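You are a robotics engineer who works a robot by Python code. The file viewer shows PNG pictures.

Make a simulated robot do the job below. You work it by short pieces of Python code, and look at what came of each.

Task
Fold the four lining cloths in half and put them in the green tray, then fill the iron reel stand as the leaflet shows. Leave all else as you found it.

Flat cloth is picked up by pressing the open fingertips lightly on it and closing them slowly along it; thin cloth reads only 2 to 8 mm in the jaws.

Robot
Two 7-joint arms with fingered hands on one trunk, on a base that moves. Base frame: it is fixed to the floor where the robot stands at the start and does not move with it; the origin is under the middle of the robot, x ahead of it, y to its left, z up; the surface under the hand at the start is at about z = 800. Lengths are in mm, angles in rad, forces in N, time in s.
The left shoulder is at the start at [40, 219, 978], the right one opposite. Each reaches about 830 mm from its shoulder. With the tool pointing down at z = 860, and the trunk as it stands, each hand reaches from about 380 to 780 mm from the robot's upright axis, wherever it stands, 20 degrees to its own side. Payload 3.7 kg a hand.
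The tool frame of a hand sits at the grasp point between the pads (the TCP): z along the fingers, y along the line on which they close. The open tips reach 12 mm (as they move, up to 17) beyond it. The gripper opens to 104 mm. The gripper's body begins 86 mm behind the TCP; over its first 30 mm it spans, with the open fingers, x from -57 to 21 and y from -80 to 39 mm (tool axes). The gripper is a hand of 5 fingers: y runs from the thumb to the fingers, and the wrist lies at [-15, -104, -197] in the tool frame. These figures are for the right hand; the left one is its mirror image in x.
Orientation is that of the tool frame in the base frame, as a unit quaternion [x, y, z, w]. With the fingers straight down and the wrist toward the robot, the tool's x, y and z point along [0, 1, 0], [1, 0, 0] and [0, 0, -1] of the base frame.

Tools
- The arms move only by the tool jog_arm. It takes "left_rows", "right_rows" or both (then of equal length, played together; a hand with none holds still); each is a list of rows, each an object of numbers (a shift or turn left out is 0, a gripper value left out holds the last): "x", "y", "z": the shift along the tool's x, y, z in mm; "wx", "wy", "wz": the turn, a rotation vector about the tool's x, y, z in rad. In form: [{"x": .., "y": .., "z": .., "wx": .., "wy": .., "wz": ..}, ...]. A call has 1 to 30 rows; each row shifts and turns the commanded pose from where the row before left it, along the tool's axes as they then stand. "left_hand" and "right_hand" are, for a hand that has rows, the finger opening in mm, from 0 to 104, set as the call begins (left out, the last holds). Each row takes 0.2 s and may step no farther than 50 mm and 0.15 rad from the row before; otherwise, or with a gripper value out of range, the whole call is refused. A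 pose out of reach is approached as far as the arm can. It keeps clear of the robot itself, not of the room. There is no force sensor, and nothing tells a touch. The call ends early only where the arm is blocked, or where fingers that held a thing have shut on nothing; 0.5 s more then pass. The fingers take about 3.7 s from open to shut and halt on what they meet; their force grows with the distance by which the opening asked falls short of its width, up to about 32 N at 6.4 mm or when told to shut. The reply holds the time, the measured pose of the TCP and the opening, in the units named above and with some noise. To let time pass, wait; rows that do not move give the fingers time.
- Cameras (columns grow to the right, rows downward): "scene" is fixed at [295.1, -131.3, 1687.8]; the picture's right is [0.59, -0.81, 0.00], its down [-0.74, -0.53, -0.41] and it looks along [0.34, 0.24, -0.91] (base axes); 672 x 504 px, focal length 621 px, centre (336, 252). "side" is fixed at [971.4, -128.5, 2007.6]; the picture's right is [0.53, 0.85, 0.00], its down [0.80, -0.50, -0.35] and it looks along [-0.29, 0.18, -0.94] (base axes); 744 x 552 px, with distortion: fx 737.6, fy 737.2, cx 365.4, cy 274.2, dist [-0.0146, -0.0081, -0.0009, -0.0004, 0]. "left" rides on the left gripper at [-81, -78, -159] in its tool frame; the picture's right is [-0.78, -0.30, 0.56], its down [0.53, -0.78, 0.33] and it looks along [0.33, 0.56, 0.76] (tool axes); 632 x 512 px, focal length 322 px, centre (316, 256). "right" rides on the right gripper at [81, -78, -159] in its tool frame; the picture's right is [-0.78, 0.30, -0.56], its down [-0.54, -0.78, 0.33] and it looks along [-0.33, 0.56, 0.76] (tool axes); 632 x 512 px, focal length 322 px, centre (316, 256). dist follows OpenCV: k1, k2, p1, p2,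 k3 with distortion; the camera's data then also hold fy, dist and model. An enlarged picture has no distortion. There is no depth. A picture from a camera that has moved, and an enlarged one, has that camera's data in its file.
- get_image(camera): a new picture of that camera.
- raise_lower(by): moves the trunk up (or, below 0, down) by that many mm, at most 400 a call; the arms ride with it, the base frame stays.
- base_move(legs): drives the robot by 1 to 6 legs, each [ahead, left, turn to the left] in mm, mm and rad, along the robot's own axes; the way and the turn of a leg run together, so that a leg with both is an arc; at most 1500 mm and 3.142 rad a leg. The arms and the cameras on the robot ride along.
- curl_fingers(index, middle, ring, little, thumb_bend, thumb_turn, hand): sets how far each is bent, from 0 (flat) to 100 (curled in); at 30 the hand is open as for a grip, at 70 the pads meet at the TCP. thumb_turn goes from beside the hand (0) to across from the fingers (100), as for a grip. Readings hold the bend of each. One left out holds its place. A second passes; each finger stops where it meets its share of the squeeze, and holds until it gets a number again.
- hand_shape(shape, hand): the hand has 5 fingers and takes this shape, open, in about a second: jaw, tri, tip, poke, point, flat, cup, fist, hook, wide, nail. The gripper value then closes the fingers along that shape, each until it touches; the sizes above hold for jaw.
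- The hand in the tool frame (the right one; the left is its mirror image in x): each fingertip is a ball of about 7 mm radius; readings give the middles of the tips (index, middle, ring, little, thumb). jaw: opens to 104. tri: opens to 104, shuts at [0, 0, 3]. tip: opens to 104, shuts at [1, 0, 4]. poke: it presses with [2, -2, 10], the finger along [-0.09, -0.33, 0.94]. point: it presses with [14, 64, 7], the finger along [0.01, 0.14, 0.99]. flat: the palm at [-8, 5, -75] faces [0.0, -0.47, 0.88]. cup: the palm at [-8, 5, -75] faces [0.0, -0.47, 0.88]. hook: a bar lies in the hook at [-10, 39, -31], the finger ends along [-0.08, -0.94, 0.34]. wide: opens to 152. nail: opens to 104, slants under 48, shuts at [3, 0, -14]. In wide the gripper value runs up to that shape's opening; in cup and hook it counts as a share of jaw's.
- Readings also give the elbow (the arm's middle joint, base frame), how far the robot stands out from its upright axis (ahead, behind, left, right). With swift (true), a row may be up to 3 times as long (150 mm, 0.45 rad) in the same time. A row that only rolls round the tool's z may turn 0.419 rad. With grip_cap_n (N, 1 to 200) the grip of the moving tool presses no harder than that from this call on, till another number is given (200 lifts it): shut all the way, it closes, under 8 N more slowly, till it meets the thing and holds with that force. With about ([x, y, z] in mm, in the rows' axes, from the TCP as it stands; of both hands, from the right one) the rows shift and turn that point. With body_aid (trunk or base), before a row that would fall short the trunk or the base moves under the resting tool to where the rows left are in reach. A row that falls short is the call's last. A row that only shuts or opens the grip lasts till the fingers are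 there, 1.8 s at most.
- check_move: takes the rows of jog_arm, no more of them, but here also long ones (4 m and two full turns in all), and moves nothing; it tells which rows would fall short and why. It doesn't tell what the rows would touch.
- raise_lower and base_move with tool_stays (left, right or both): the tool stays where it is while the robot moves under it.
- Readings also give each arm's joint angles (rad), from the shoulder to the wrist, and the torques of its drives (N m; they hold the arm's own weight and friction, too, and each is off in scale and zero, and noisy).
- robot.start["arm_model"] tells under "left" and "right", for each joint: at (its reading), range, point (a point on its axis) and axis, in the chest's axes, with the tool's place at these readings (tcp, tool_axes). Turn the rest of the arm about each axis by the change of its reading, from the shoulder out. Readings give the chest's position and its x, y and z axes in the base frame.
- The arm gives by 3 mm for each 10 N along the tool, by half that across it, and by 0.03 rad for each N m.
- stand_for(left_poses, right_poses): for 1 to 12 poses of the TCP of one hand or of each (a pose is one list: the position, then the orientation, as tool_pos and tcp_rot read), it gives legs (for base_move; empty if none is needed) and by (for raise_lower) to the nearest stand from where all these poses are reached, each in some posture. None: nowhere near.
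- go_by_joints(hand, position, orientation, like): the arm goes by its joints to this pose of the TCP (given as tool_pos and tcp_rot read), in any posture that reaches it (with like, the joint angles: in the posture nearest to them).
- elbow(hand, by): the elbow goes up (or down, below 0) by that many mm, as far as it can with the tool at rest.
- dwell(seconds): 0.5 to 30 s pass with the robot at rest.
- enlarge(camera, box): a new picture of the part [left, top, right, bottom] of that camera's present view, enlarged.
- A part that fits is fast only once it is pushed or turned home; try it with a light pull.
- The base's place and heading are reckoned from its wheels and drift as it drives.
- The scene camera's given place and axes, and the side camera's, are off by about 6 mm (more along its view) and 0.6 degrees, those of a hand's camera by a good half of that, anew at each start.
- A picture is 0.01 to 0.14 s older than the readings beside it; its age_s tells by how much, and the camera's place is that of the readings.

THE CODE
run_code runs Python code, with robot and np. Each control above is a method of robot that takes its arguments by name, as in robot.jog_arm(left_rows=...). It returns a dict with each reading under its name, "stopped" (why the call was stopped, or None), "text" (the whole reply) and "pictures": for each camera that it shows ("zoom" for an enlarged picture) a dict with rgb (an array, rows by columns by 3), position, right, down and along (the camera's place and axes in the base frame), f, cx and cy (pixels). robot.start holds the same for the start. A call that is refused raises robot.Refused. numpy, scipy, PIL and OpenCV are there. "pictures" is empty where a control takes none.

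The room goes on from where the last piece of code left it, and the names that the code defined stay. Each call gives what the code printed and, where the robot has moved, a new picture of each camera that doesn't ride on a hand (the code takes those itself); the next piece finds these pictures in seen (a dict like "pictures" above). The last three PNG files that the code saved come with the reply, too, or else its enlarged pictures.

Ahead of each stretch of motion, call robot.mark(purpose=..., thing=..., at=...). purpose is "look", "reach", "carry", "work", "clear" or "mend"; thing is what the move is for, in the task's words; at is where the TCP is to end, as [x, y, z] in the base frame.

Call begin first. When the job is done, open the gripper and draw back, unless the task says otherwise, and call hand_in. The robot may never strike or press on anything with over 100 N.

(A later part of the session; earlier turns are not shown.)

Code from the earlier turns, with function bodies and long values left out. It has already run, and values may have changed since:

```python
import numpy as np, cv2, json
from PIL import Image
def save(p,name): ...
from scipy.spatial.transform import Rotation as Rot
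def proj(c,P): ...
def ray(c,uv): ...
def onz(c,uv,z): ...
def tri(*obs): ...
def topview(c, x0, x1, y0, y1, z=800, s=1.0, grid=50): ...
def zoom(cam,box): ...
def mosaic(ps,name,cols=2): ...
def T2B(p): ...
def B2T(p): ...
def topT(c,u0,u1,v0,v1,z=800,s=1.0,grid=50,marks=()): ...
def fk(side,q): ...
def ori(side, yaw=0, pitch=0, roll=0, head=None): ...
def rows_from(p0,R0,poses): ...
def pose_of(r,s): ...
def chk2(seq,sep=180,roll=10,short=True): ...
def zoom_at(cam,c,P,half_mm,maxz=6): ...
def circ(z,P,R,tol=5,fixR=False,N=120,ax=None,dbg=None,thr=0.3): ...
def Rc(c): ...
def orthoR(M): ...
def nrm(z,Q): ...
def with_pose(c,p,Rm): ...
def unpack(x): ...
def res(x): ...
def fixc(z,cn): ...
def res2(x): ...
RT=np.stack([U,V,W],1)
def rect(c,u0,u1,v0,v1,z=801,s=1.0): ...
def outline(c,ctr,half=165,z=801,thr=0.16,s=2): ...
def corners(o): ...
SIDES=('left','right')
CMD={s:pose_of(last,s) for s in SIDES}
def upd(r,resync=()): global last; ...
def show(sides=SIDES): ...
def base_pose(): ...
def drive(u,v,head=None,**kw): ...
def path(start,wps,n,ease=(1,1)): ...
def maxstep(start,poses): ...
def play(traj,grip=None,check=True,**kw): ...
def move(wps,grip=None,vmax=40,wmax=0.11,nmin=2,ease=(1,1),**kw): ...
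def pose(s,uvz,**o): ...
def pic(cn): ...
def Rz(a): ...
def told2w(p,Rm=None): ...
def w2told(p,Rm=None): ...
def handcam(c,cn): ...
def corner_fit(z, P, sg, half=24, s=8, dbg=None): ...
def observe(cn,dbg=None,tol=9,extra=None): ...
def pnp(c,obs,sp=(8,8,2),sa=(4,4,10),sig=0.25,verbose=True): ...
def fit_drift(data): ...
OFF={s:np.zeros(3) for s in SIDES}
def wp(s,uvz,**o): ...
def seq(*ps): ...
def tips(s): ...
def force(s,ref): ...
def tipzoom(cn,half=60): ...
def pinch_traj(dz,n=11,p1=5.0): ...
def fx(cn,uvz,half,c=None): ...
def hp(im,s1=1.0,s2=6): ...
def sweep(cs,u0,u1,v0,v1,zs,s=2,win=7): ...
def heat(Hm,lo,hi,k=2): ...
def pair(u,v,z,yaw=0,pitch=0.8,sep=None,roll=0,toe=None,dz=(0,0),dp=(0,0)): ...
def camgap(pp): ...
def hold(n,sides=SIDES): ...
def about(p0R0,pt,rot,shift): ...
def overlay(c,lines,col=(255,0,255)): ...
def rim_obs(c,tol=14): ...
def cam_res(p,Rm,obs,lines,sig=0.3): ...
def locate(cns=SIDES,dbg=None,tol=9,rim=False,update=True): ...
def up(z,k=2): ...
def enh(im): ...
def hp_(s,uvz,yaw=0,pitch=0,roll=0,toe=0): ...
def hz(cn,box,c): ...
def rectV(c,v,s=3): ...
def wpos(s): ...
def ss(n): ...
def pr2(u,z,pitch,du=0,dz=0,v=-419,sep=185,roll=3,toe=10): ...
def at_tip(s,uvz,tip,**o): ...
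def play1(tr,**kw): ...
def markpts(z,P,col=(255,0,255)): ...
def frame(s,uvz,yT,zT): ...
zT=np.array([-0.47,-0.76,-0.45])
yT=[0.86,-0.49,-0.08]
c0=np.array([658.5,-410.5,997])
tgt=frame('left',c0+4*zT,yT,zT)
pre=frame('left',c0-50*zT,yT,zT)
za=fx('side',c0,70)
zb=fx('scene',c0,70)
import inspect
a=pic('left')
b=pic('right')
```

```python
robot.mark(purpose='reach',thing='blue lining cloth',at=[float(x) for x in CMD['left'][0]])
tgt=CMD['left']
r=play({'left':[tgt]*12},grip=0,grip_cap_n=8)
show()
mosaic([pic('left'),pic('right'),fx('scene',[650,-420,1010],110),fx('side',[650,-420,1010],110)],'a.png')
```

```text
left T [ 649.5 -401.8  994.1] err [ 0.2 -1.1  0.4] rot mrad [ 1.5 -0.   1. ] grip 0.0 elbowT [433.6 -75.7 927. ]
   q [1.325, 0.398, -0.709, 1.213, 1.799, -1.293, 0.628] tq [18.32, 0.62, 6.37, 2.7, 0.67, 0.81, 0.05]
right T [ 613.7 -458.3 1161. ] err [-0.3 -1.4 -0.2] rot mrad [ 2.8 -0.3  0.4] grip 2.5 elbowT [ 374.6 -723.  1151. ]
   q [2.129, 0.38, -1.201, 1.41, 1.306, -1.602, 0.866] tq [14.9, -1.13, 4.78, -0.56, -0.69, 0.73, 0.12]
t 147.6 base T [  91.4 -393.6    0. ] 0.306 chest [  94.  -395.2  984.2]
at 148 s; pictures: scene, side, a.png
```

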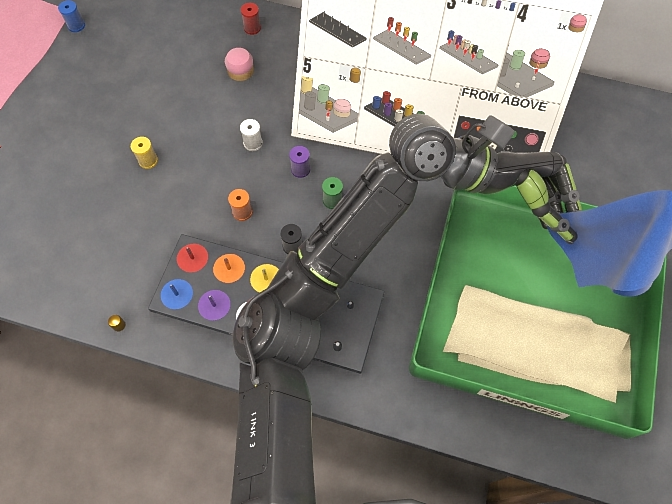

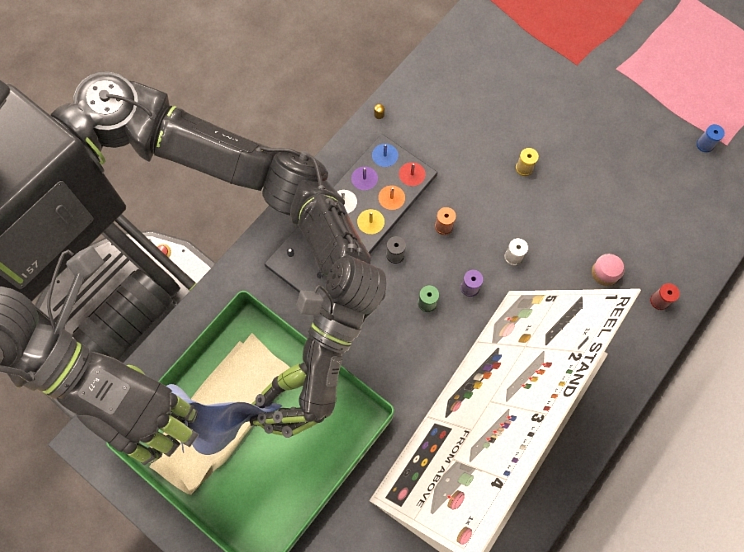

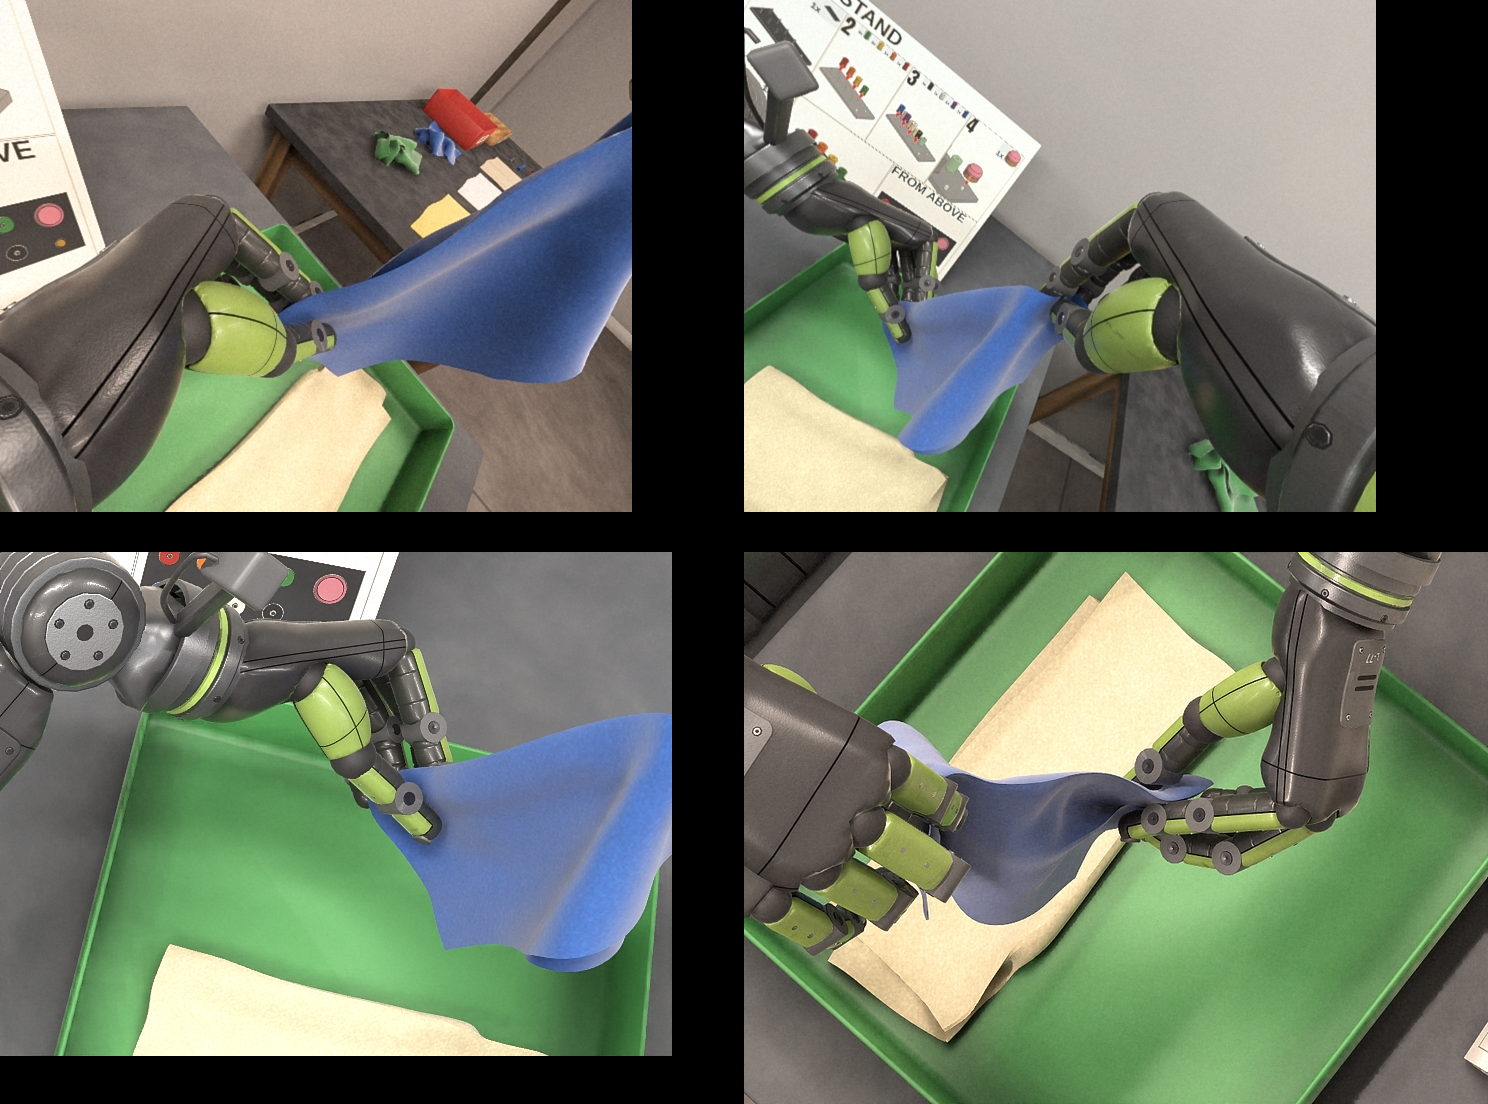

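```python
from scipy.spatial.transform import Slerp
def swing(endpp,n,dist_end=None):
    s0={s:CMD[s] for s in SIDES}
    m0=(s0['left'][0]+s0['right'][0])/2; m1=(endpp['left'][0]+endpp['right'][0])/2
    d0=s0['left'][0]-s0['right'][0]; d1=endpp['left'][0]-endpp['right'][0]
    l0,l1=np.linalg.norm(d0),np.linalg.norm(d1); ax=np.cross(d0/l0,d1/l1); ang=np.arctan2(np.linalg.norm(ax),d0@d1/l0/l1); ax/=np.linalg.norm(ax)
    sl={s:Slerp([0,1],Rot.from_matrix([s0[s][1],endpp[s][1]])) for s in SIDES}
    tr={s:[] for s in SIDES}
    for k in ss(n):
        k=min(k,1.); d=Rot.from_rotvec(ax*ang*k).apply(d0/l0)*(l0+(l1-l0)*k); m=m0+(m1-m0)*k
        tr['left'].append((m+d/2,sl['left'](k).as_matrix())); tr['right'].append((m-d/2,sl['right'](k).as_matrix()))
    return tr
print(wpos('left'),wpos('right'),np.linalg.norm(wpos('left')-wpos('right')))
end=pr2(728,1000,15,dz=-14,v=-420,sep=180,roll=4,toe=10)
tr=swing(end,16)
print([maxstep(CMD[s],tr[s]) for s in SIDES])
print([round(camgap({s:tr[s][i] for s in SIDES})) for i in range(16)])
print(robot.check_move(**{s+'_rows':rows_from(*CMD[s],tr[s]) for s in SIDES})['text'])
for i in (0,4,8,12,15): print([B2T(told2w(tr[s][i][0])) for s in SIDES])
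```

```text
[ 656.6 -413.5  995.2] [ 621.9 -470.2 1159.2] 176.94464526467965
[(np.float64(10.792363508109593), np.float64(0.09585965898500969)), (np.float64(16.769252699966266), np.float64(0.002019792280976368))]
[260, 252, 241, 227, 211, 195, 179, 163, 147, 132, 116, 101, 87, 77, 70, 68]
every row is in reach
left fingertips at the last pose, as now bent (base frame): [[792.0, -68.0, 982.0], [791.0, -49.0, 981.0], [783.0, -34.0, 984.0], [779.0, -19.0, 996.0], [778.0, -63.0, 977.0]]
right fingertips at the last pose, as now bent (base frame): [[848.0, -220.0, 1000.0], [861.0, -233.0, 1002.0], [861.0, -251.0, 1003.0], [867.0, -267.0, 1014.0], [847.0, -231.0, 1005.0]]
[array([ 657.7, -412. ,  993. ]), array([ 623.1, -471.2, 1159.7])]
[array([ 676.7, -383.7,  983.6]), array([ 648.1, -488.6, 1127.4])]
[array([ 699.6, -353.7,  979.9]), array([ 681.8, -504.7, 1077.4])]
[array([ 720.7, -334.2,  982.7]), array([ 716. , -510.6, 1022.1])]
[array([ 728. , -330. ,  984.5]), array([ 728., -510., 1002.])]
at 148 s; pictures: scene, side
```

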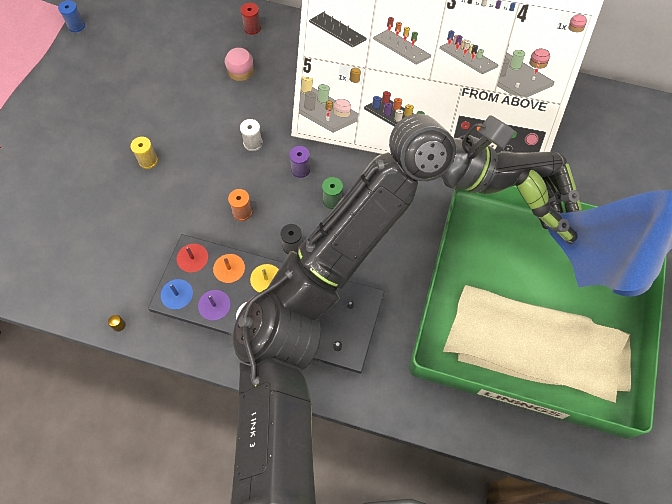

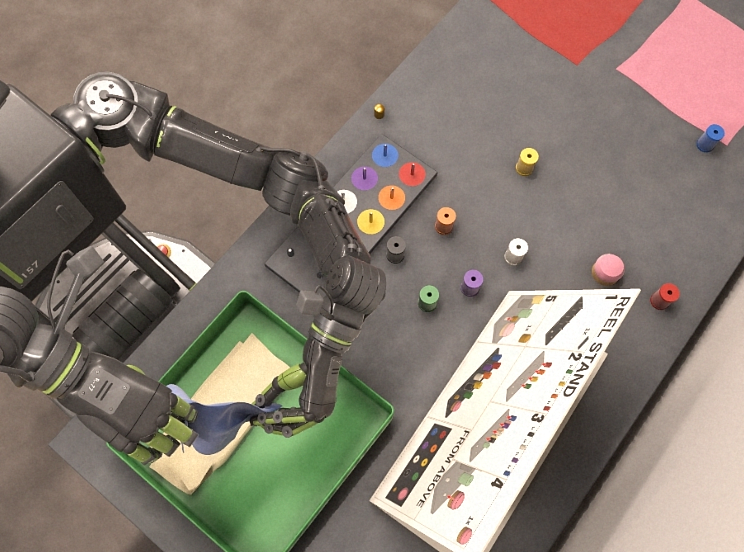

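```python
robot.mark(purpose='work',thing='fold the blue lining cloth',at=[float(x) for x in end['left'][0]])
r=play(tr)
show()
mosaic([pic('left'),pic('right'),fx('scene',[728,-420,940],150),fx('side',[728,-420,940],150)],'a.png')
```

```text
left T [ 721.3 -319.4  984.5] err [-0.3 -1.5  0. ] rot mrad [-2.4  0.4  2.6] grip 0.0 elbowT [ 428.8  -52.9 1015.2]
   q [1.649, 0.49, -1.14, 1.504, 0.958, -1.379, 0.784] tq [17.48, 0.2, 7.55, 0.41, -0.58, 0.75, 0.09]
right T [ 719.7 -497.4 1001.6] err [ 0.1  0.5 -0.4] rot mrad [ 0.4  1.7 -0.9] grip 2.5 elbowT [ 402.3 -755.9 1053.2]
   q [1.796, 0.49, -1.312, 1.442, 1.105, -1.274, 0.787] tq [16.87, -1.76, 5.92, -0.11, -0.64, 0.8, 0.06]
t 151.9 base T [  91.4 -393.6    0. ] 0.306 chest [  94.5 -395.4  983.1]
at 153 s; pictures: scene, side, a.png
```

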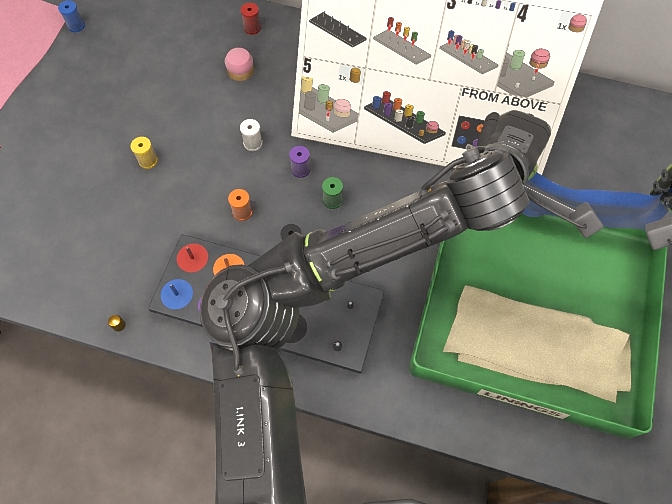

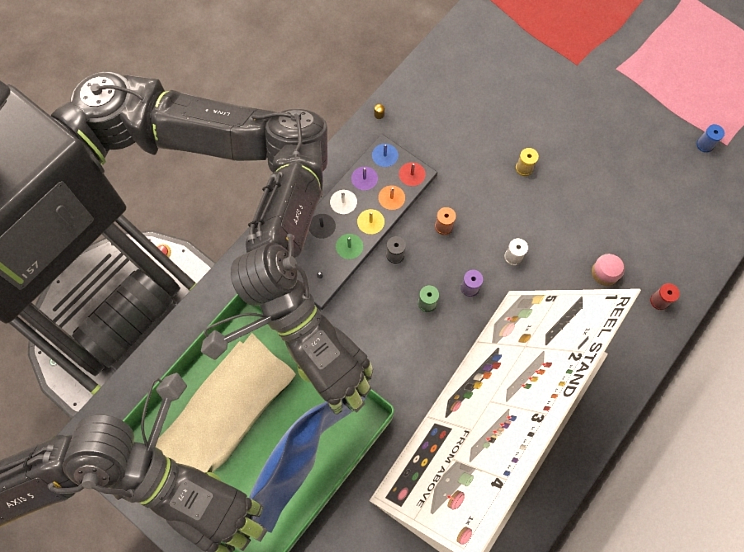

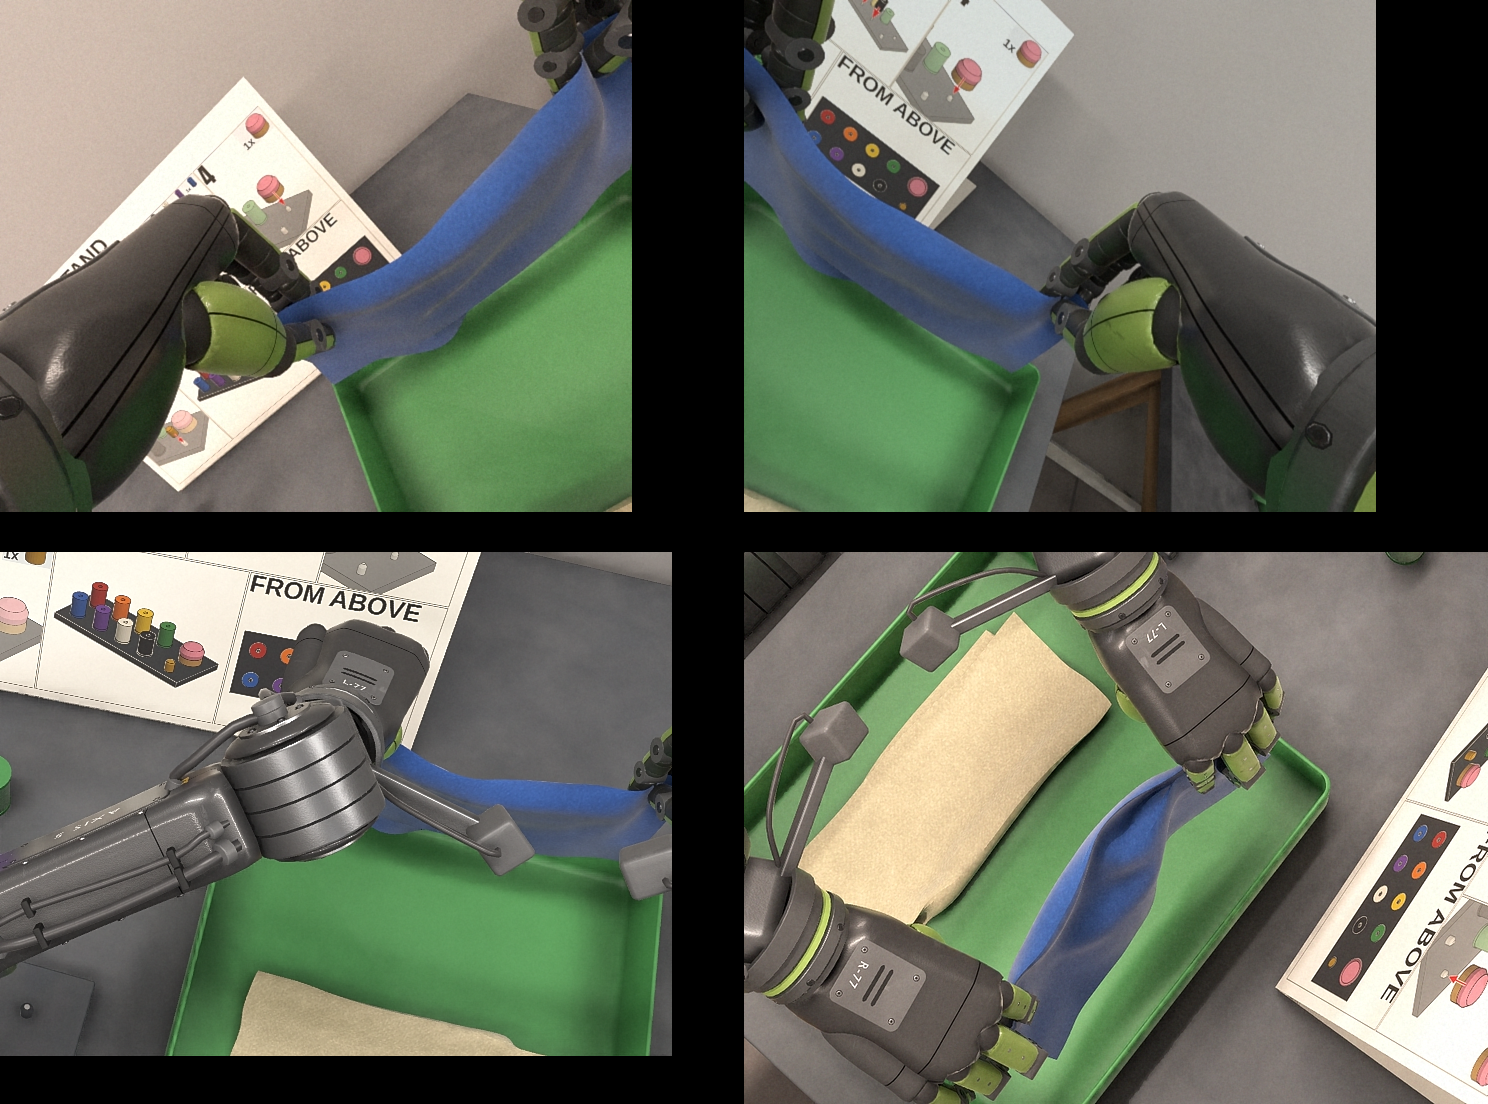

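```python
cl=handcam(pic('left'),'left'); cr=handcam(pic('right'),'right')
zl=hz('left',[250,200,520,420],cl); zr=hz('right',[0,120,350,400],cr)
zs=fx('side',[735,-370,930],80); zc=fx('scene',[728,-370,930],80)
mosaic([enh(zl),enh(zr),zs,zc],'a.png')
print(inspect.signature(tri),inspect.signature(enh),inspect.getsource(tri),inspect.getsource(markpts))
```

```text
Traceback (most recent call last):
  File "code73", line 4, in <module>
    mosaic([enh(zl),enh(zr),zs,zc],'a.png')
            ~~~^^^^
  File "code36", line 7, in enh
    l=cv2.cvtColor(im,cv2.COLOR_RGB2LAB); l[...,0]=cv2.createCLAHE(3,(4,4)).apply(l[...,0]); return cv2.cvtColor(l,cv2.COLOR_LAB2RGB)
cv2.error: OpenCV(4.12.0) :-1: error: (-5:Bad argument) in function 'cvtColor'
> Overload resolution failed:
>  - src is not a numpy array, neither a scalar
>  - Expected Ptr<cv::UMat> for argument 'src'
at 153 s; pictures: 710_zoom.png, 711_zoom.png, 712_zoom.png
```

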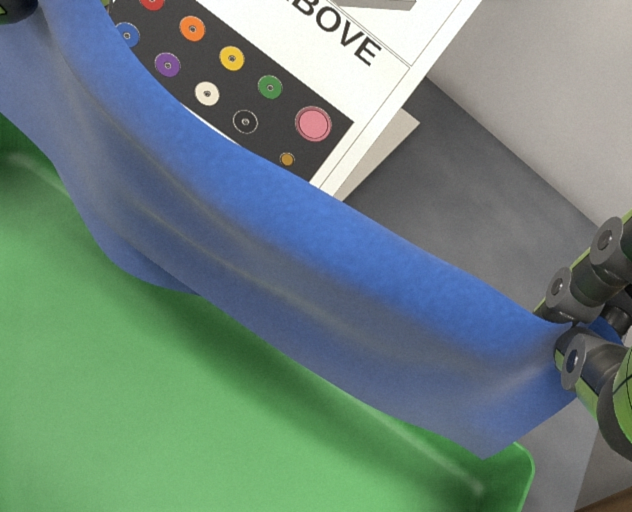

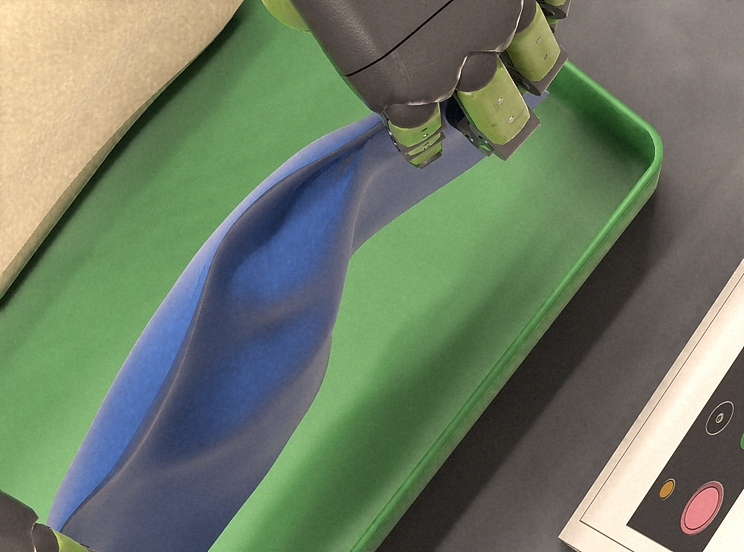

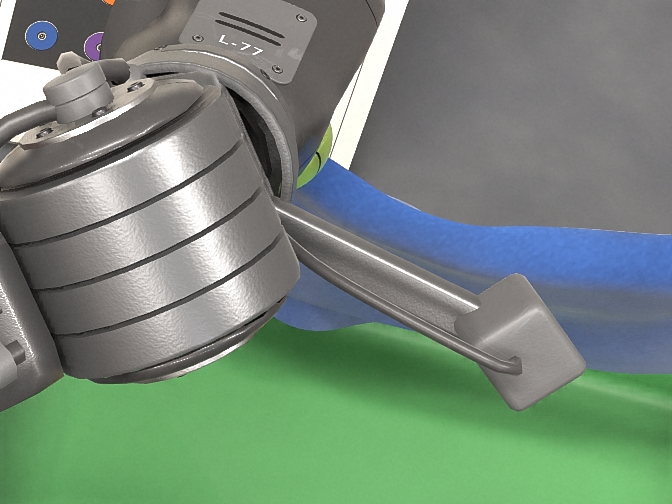

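```python
def rayT(c,px):
    d=np.array(c['along'])+np.array(c['right'])*(px[0]-c['cx'])/c['f']+np.array(c['down'])*(px[1]-c['cy'])/c['f']
    return B2T(c['position']),B2T(d)
def onU(c,px,U):
    p,d=rayT(c,px); return p+d*(U-p[0])/d[0]
def onV(c,px,V):
    p,d=rayT(c,px); return p+d*(V-p[1])/d[1]
for nm,c,px in [('NL left',cl,(326,384)),('edge',cl,(440,347)),('edge',cl,(520,272)),('edge',cl,(600,195)),('NR right',cr,(1012-744,371)),('edge r',cr,(900-744,314)),('edge r',cr,(820-744,272))]:
    print(nm,[onU(c,px,U).round() for U in (710,725,740)])
print(onV(zs,(548,98),-305),onV(zs,(548,98),-315))
Image.fromarray(np.asarray(zl['rgb'])).save('a.png')
```

```text
NL left [array([ 710., -304.,  952.]), array([ 725., -293.,  930.]), array([ 740., -282.,  907.])]
edge [array([ 710., -371.,  910.]), array([ 725., -369.,  882.]), array([ 740., -367.,  854.])]
edge [array([ 710., -437.,  927.]), array([ 725., -444.,  902.]), array([ 740., -451.,  876.])]
edge [array([ 710., -490.,  943.]), array([ 725., -504.,  920.]), array([ 740., -518.,  896.])]
NR right [array([ 710., -518.,  953.]), array([ 725., -526.,  929.]), array([ 740., -535.,  904.])]
edge r [array([ 710., -441.,  930.]), array([ 725., -439.,  902.]), array([ 740., -437.,  875.])]
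edge r [array([ 710., -386.,  915.]), array([ 725., -377.,  885.]), array([ 740., -368.,  856.])]
[ 759.4 -305.  1057.2] [ 767.4 -315.  1125. ]
at 153 s; pictures: a.png
```

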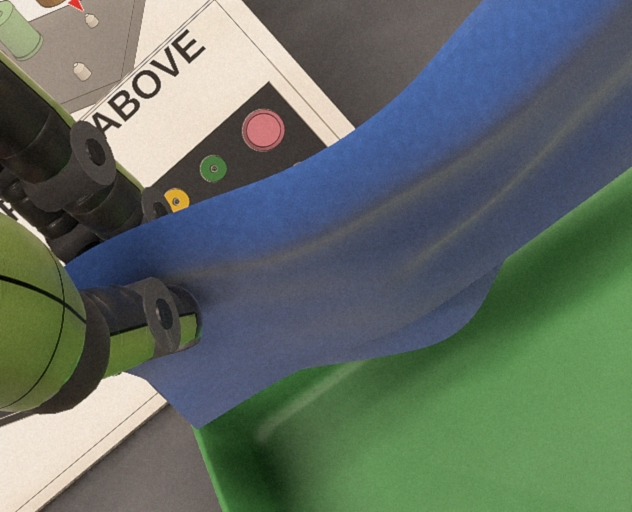

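```python
W=[pr2(744,948,15,du=0,dz=-14,v=-420,sep=181,roll=4),
   pr2(738,912,17,du=2,dz=-14,v=-420,sep=181,roll=4),
   pr2(700,868,20,du=10,dz=-12,v=-420,sep=181,roll=4),
   pr2(668,838,20,du=18,dz=-5,v=-420,sep=181,roll=4),
   pr2(651,824,20,du=22,dz=0,v=-420,sep=181,roll=4)]
print([round(camgap(w)) for w in W])
robot.mark(purpose='carry',thing='blue lining cloth into the green tray',at=[float(x) for x in W[-1]['right'][0]])
r=move({s:[w[s] for w in W] for s in SIDES},vmax=17)
show()
mosaic([pic('left'),pic('right'),fx('scene',[700,-420,820],130),fx('side',[700,-420,820],130)],'a.png')
```

```text
[69, 69, 69, 69, 70]
left T [ 666.8 -318.1  823.6] err [ 0.2 -1.3  1.1] rot mrad [ 0.  -0.4 -0.1] grip 0.0 elbowT [396.   -1.8 922.2]
   q [1.304, 0.674, -1.281, 1.941, 0.539, -1.253, 1.119] tq [13.86, 1.38, 7.28, 1.06, -0.4, 0.27, -0.01]
right T [ 641.9 -498.1  826.5] err [-0.7 -0.5  0.5] rot mrad [-1.6  4.5  0.4] grip 2.5 elbowT [ 371.9 -815.2  960. ]
   q [1.463, 0.712, -1.468, 2.009, 0.59, -1.203, 1.241] tq [14.74, -1.14, 6.5, 1.1, -0.77, 0.43, 0.07]
t 156.5 base T [  91.4 -393.6    0. ] 0.306 chest [  93.6 -395.7  984.3]
at 157 s; pictures: scene, side, a.png
```

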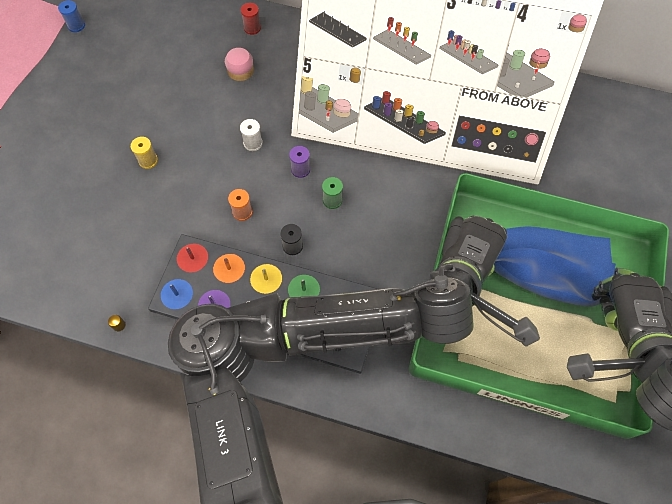

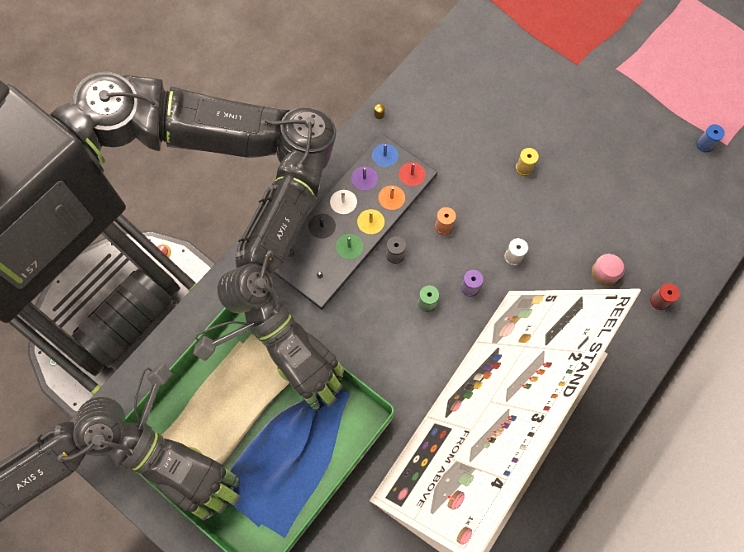

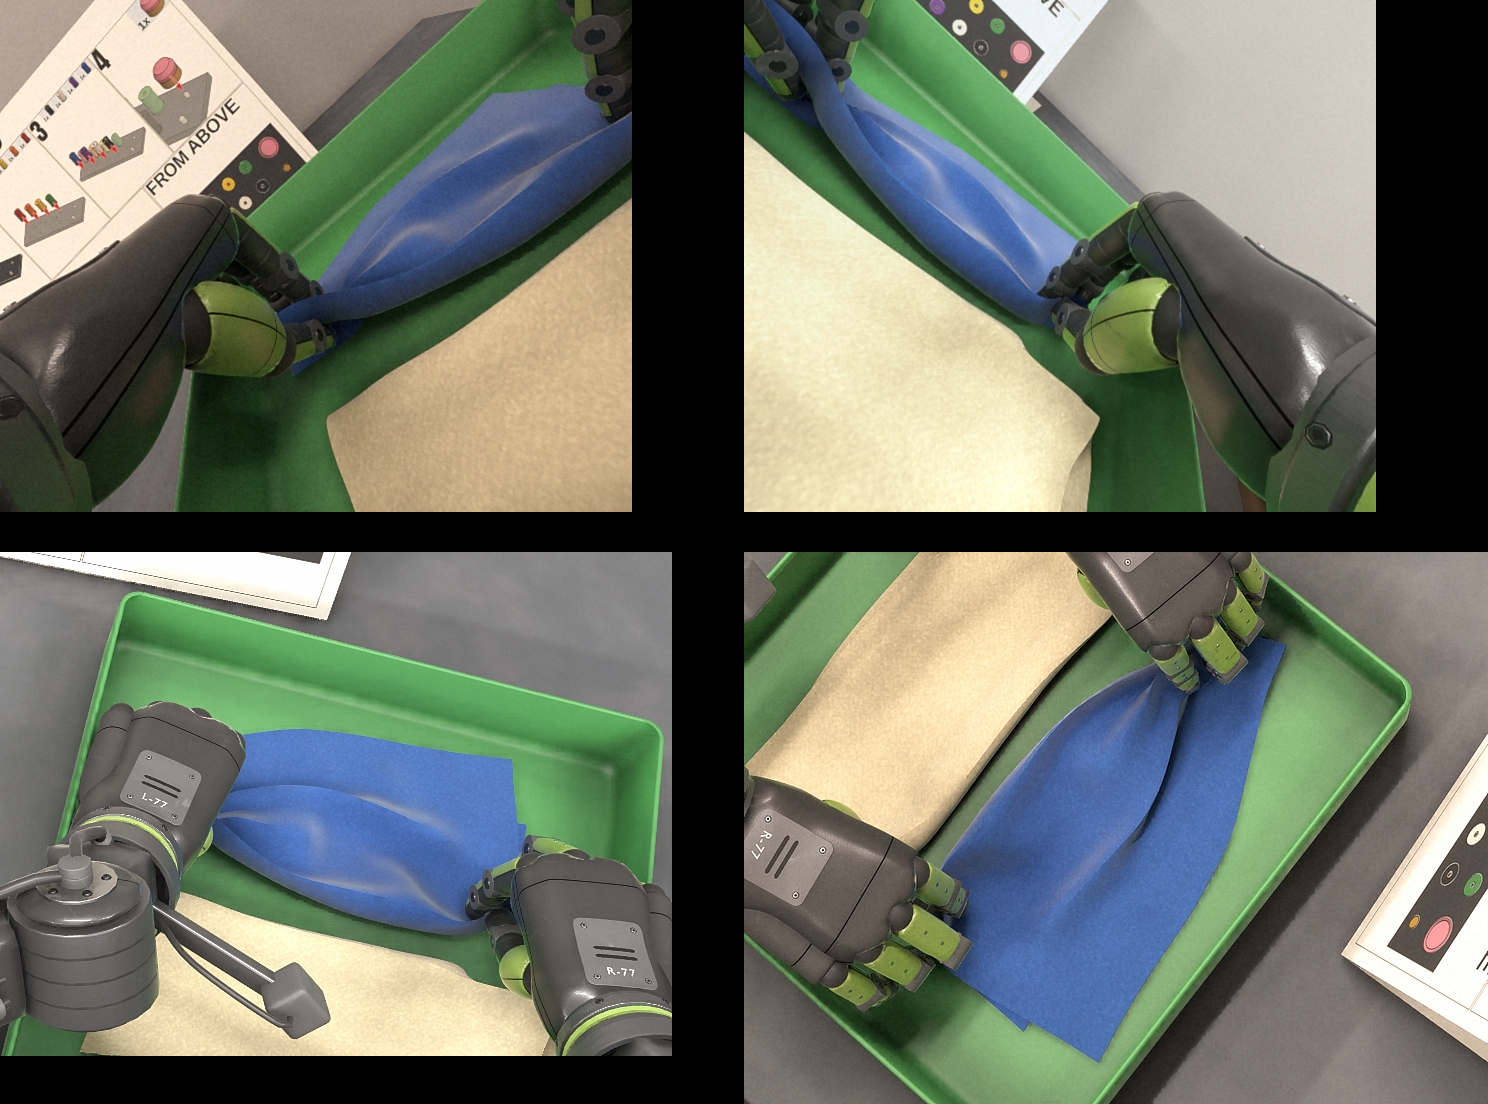

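```python
cl=handcam(pic('left'),'left'); cr=handcam(pic('right'),'right')
zl=hz('left',[240,240,420,400],cl); zr=hz('right',[0,0,200,170],cr)
zs=fx('side',[700,-420,810],110); zc=fx('scene',[700,-420,810],110)
mosaic([enh(np.asarray(zl['rgb'])),enh(np.asarray(zr['rgb']))],'a.png')
mosaic([np.asarray(topT(z,600,790,-590,-250,z=807,s=2.2)) for z in (zs,zc)],'b.png',cols=1)
```

```text
at 157 s; pictures: a.png, b.png
```

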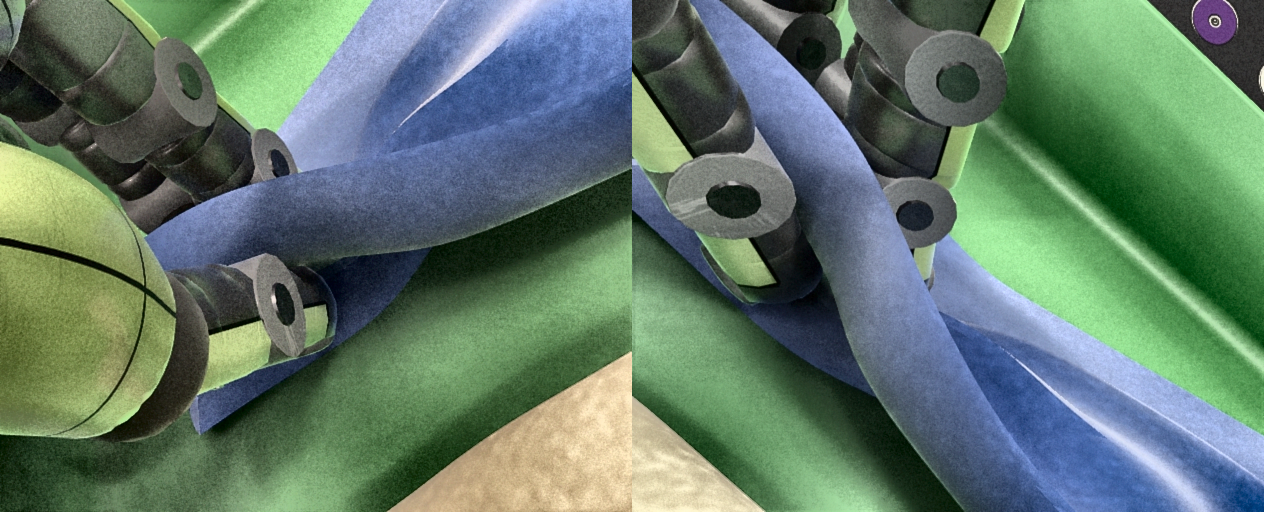

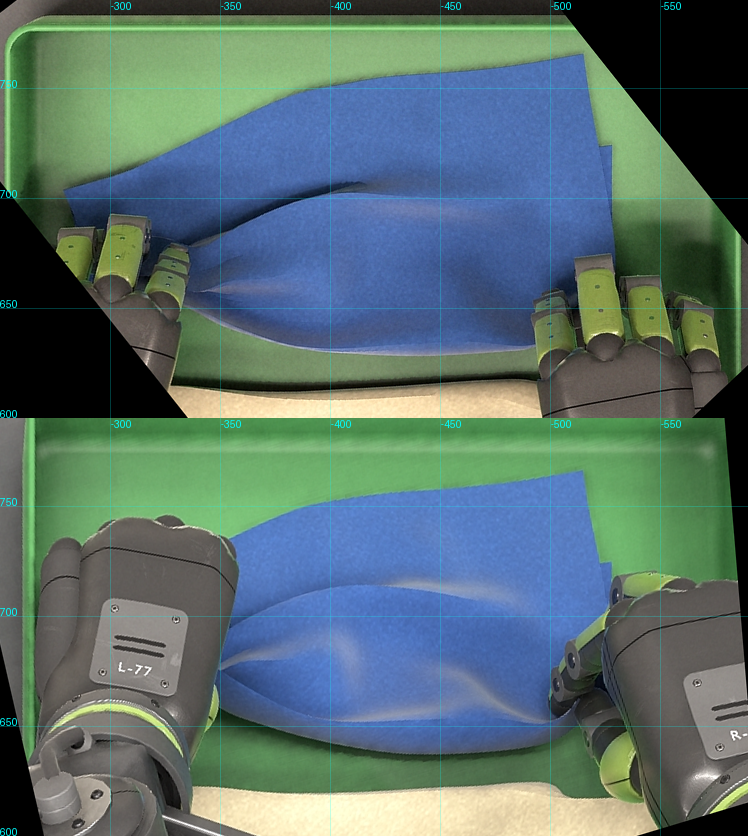

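```python
am=robot.start['arm_model']
for s in SIDES:
    print(s,[ (j['range']) for j in am[s]['joints']] if isinstance(am[s],dict) and 'joints' in am[s] else am[s])
def hand_pts(s,p,Rm,op=60):
    h=op/2+7
    L=[((6,h,3),8),((-11,h,4),8),((-28,h,0),8),((-43,h,-15),8),((0,-h,2),8),
       ((8,h*0.5+25,-40),11),((-45,h*0.5+25,-50),11),((8,50,-85),14),((-20,50,-85),14),((-45,45,-90),14),
       ((0,-h*0.5-15,-35),12),((5,-35,-80),22),((0,0,-120),26),((-35,0,-120),26),((-15,-45,-155),38),((-15,-104,-197),50),((85.5,-85.6,-170.5),22),((45,-75,-170),12)]
    P=np.array([l[0] for l in L],float); 
    if s=='left': P[:,0]*=-1
    q,Rw=told2w(p,Rm)
    return B2T(P@Rw.T+q)+OFF[s],np.array([l[1] for l in L])
def gap(pp,op=(60,60)):
    a,ra=hand_pts('left',*pp['left'],op[0]); b,rb=hand_pts('right',*pp['right'],op[1])
    return (np.linalg.norm(a[:,None]-b[None],axis=2)-ra[:,None]-rb[None]).min()
def rimgap(s,pose,op=60):
    a,ra=hand_pts(s,*pose,op)
    du=np.minimum(abs(a[:,0]-466),abs(a[:,0]-780)); dv=np.minimum(abs(a[:,1]+263),abs(a[:,1]+577))
    ou=np.maximum(0,np.maximum(466-a[:,0],a[:,0]-780)); ov=np.maximum(0,np.maximum(a[:,1]+263,-577-a[:,1]))
    d=np.minimum(np.hypot(du,ov),np.hypot(dv,ou))
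    return (np.hypot(d,np.maximum(0,a[:,2]-858))-ra-3).min()
def chk(tr):
    t=robot.check_move(**{s+'_rows':rows_from(*CMD[s],tr[s]) for s in tr})['text']; return t.split('fingertips')[0][:600]
for yaw,pitch,roll in [(-100,20,0),(-110,30,0),(-90,45,-20),(-120,30,-10),(-90,60,-30),(60,20,0),(90,20,0)]:
    wl=[hp_('left',[680,-350,900],pitch=20,roll=4,toe=10),hp_('left',[680,-400,1060],yaw=yaw*0.4,pitch=pitch),hp_('left',[650,-420,1185],yaw=yaw,pitch=pitch,roll=roll)]
    print(yaw,pitch,roll,chk({'left':path(CMD['left'],wl,25)}))
```

```text
left {'at': [1.68512, 1.20271, -1.02887, 2.1752, 1.44601, -1.71217, 0.90809], 'range': [[-1.15192, 2.96706], [-0.40143, 2.56563], [-2.56563, 2.56563], [0.03491, 2.51327], [-2.86234, 2.86234], [-2.00713, 2.00713], [-3.00197, 3.00197]], 'point': [[38.9, 149.5, 0.8], [38.9, 218.0, 0.9], [72.9, 306.8, 4.9], [167.0, 507.8, 26.4], [218.8, 446.1, 78.3], [298.8, 289.9, 172.5], [331.6, 290.0, 128.4]], 'axis': [[0.0, -1.0, -0.0012], [-0.1151, -0.0011, 0.9934], [-0.3575, -0.933, -0.0425], [0.5766, -0.1847, -0.7959], [-0.4014, 0.7844, -0.4728], [-0.6343, -0.6105, -0.4742], [-0.5975, -0.002, 0.8018]], 'slides': [False, False, False, False, False, False, False], 'tcp': [402.1, 275.6, -25.4], 'tool_axes': [[0.0037, 1.0, 0.0052], [1.0, -0.0036, -0.0054], [-0.0054, 0.0053, -1.0]]}
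right {'at': [1.85563, 0.45099, -1.38492, 1.86157, 1.26728, -1.67796, 1.37253], 'range': [[-1.15192, 2.96706], [-0.40143, 2.56563], [-2.56563, 2.56563], [0.03491, 2.51327], [-2.86234, 2.86234], [-2.00713, 2.00713], [-3.00197, 3.00197]], 'point': [[38.9, -151.8, 0.5], [38.9, -220.3, 0.4], [121.1, -261.8, 24.5], [320.0, -340.9, 86.7], [347.6, -253.1, 113.4], [366.7, -59.6, 156.0], [399.9, -59.2, 112.1]], 'axis': [[0.0, -1.0, -0.0012], [0.2821, 0.0011, -0.9594], [0.8635, -0.4361, 0.2534], [-0.3545, -0.1674, 0.9199], [0.0962, 0.9721, 0.2139], [0.7816, -0.2068, 0.5885], [0.6026, 0.0061, -0.7981]], 'slides': [False, False, False, False, False, False, False], 'tcp': [471.4, -42.9, -41.0], 'tool_axes': [[0.0044, 0.9999, 0.0109], [1.0, -0.0044, 0.0009], [0.0009, 0.0109, -0.9999]]}
-100 20 0 left hand would fall short: row 20, 21, 22 (row 20: the arm is stretched; short by 7.0 mm and 0.087 rad; the last pose is in reach with the trunk moved by 100.0 mm; with body_aid the robot looks for a place from which the rows are in reach)
left 
-110 30 0 left hand would fall short: row 20, 21, 22 (row 20: the arm is stretched; short by 7.0 mm and 0.087 rad; the last pose is in reach with the trunk moved by 150.0 mm; with body_aid the robot looks for a place from which the rows are in reach)
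left 
-90 45 -20 every row is in reach
left 
-120 30 -10 left hand would fall short: row 20, 21, 22 (row 20: the arm is stretched; short by 9.0 mm and 0.105 rad; the last pose is in reach with the trunk moved by 150.0 mm; with body_aid the robot looks for a place from which the rows are in reach)
left 
-90 60 -30 every row is in reach
left 
60 20 0 left hand would fall short: row 20, 21, 22, 23, 24 (row 20: the arm would meet the robot's body; short by 11.0 mm and 0.052 rad; the last pose is in reach with the trunk moved by 200.0 mm; with body_aid the robot looks for a place from which the rows are in reach)
left 
90 20 0 left hand would fall short: row 17, 18, 19, 20, 21, 22, 23, 24 (row 17: joint 6 at its end (1 is at the shoulder); short by 15.0 mm and 0.105 rad; no clear posture reaches the last pose from here; it does with the base 0.0 mm ahead and -200.0 to the left and the trunk moved by 150.0; with body_aid the robot looks for a place from which the rows are in reach)
left
at 157 s; pictures: scene, side
```

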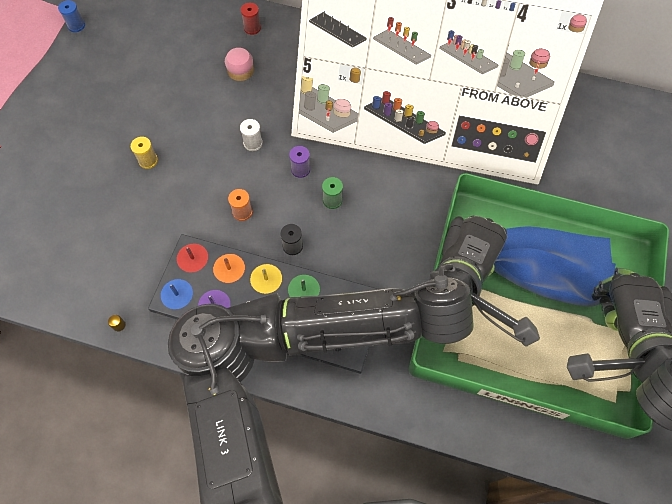

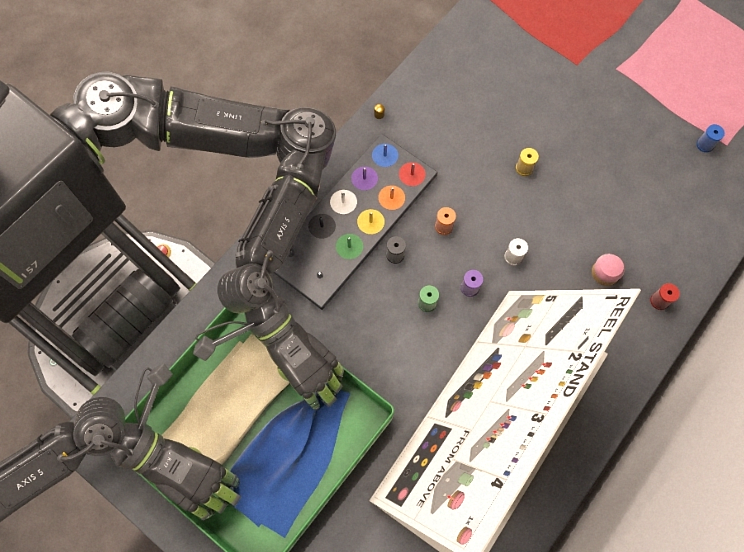

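```python
wl=[hp_('left',[682,-352,900],pitch=20,roll=4,toe=10),hp_('left',[680,-385,1060],yaw=-40,pitch=38,roll=-8),hp_('left',[665,-395,1190],yaw=-90,pitch=55,roll=-20)]
wr=[hp_('right',[652,-511,880],pitch=18,roll=5,toe=10),hp_('right',[645,-540,950],pitch=10,roll=40,toe=5),frame('right',[630,-585,990],[1,0,0],[0,1,0.0])]
tr={'left':[CMD['left']]*8+path(CMD['left'],wl,22),'right':[CMD['right']]*4+path(CMD['right'],wr,20)}
tr['right']+= [tr['right'][-1]]*(30-len(tr['right']))
print([maxstep(CMD[s],tr[s]) for s in SIDES])
print([round(gap({s:tr[s][i] for s in SIDES},(0,50))) for i in range(30)])
print([round(rimgap('right',tr['right'][i],50)) for i in range(30)])
print([round(rimgap('left',tr['left'][i],0)) for i in range(30)])
print(chk(tr))
```

```text
[(np.float64(30.150076759151723), np.float64(0.12228923609700001)), (np.float64(21.59319229659751), np.float64(0.13983783485063123))]
[26, 26, 26, 26, 26, 29, 40, 55, 75, 96, 115, 130, 142, 148, 149, 151, 153, 159, 168, 178, 189, 200, 211, 220, 229, 237, 243, 247, 249, 250]
[18, 18, 18, 18, 18, 19, 31, 45, 54, 60, 65, 68, 71, 74, 76, 78, 80, 81, 82, 82, 82, 82, 81, 81, 81, 81, 81, 81, 81, 81]
[13, 13, 13, 13, 13, 13, 13, 13, 14, 17, 23, 38, 59, 83, 110, 138, 163, 187, 208, 226, 243, 260, 276, 291, 299, 305, 309, 311, 312, 313]
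every row is in reach
left
at 157 s; pictures: scene, side
```

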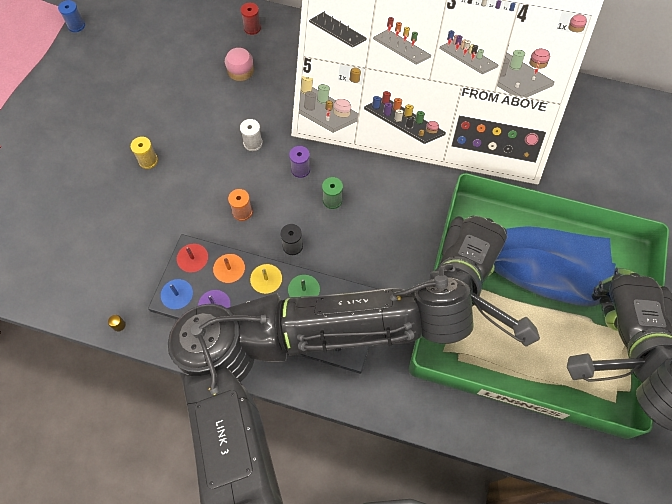

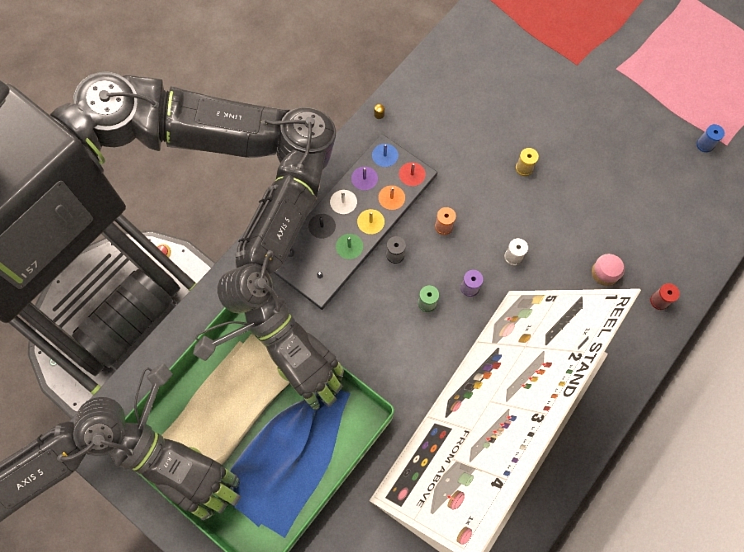

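```python
r0=hp_('right',[651,-510.5,835],pitch=19,roll=4,toe=10)
pre=path(CMD['right'],[r0],4,ease=(1,0))
tr['right']=pre+path(r0,wr,20,ease=(1,1)); tr['right']+=[tr['right'][-1]]*(30-len(tr['right']))
print([maxstep(CMD[s],tr[s]) for s in SIDES])
robot.mark(purpose='mend',thing='lift the bunched blue lining cloth to take it by its corners',at=[float(x) for x in wl[-1][0]])
r=play1(tr,right_hand=50.)
show()
mosaic([pic('left'),pic('right'),fx('scene',[640,-420,1060],150),fx('side',[640,-420,1060],150)],'a.png')
```

```text
[(np.float64(30.150076759151723), np.float64(0.12228923609700001)), (np.float64(19.85917655358615), np.float64(0.1365287958426178))]
left T [ 658.3 -383.4 1188.7] err [ 0.4 -1.2  0.2] rot mrad [5.7 4.9 0.9] grip 0.0 elbowT [434.1 -61.9 999.9]
   q [1.569, 0.44, -0.651, 1.236, 2.004, -0.974, -0.712] tq [17.67, 0.6, 6.14, 1.83, 0.62, 1.01, 0.05]
right T [ 620.6 -572.1  991.5] err [-0.2 -0.3 -0.5] rot mrad [-2.   0.3 -0.3] grip 50.1 elbowT [ 257.9 -891.8  899. ]
   q [0.935, 1.072, -0.75, 1.782, 2.29, -0.482, 0.667] tq [13.04, 3.63, 6.69, 2.1, 0.46, 0.84, -0.02]
t 163.5 base T [  91.4 -393.6    0. ] 0.306 chest [  93.7 -396.4  984.1]
at 165 s; pictures: scene, side, a.png
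```

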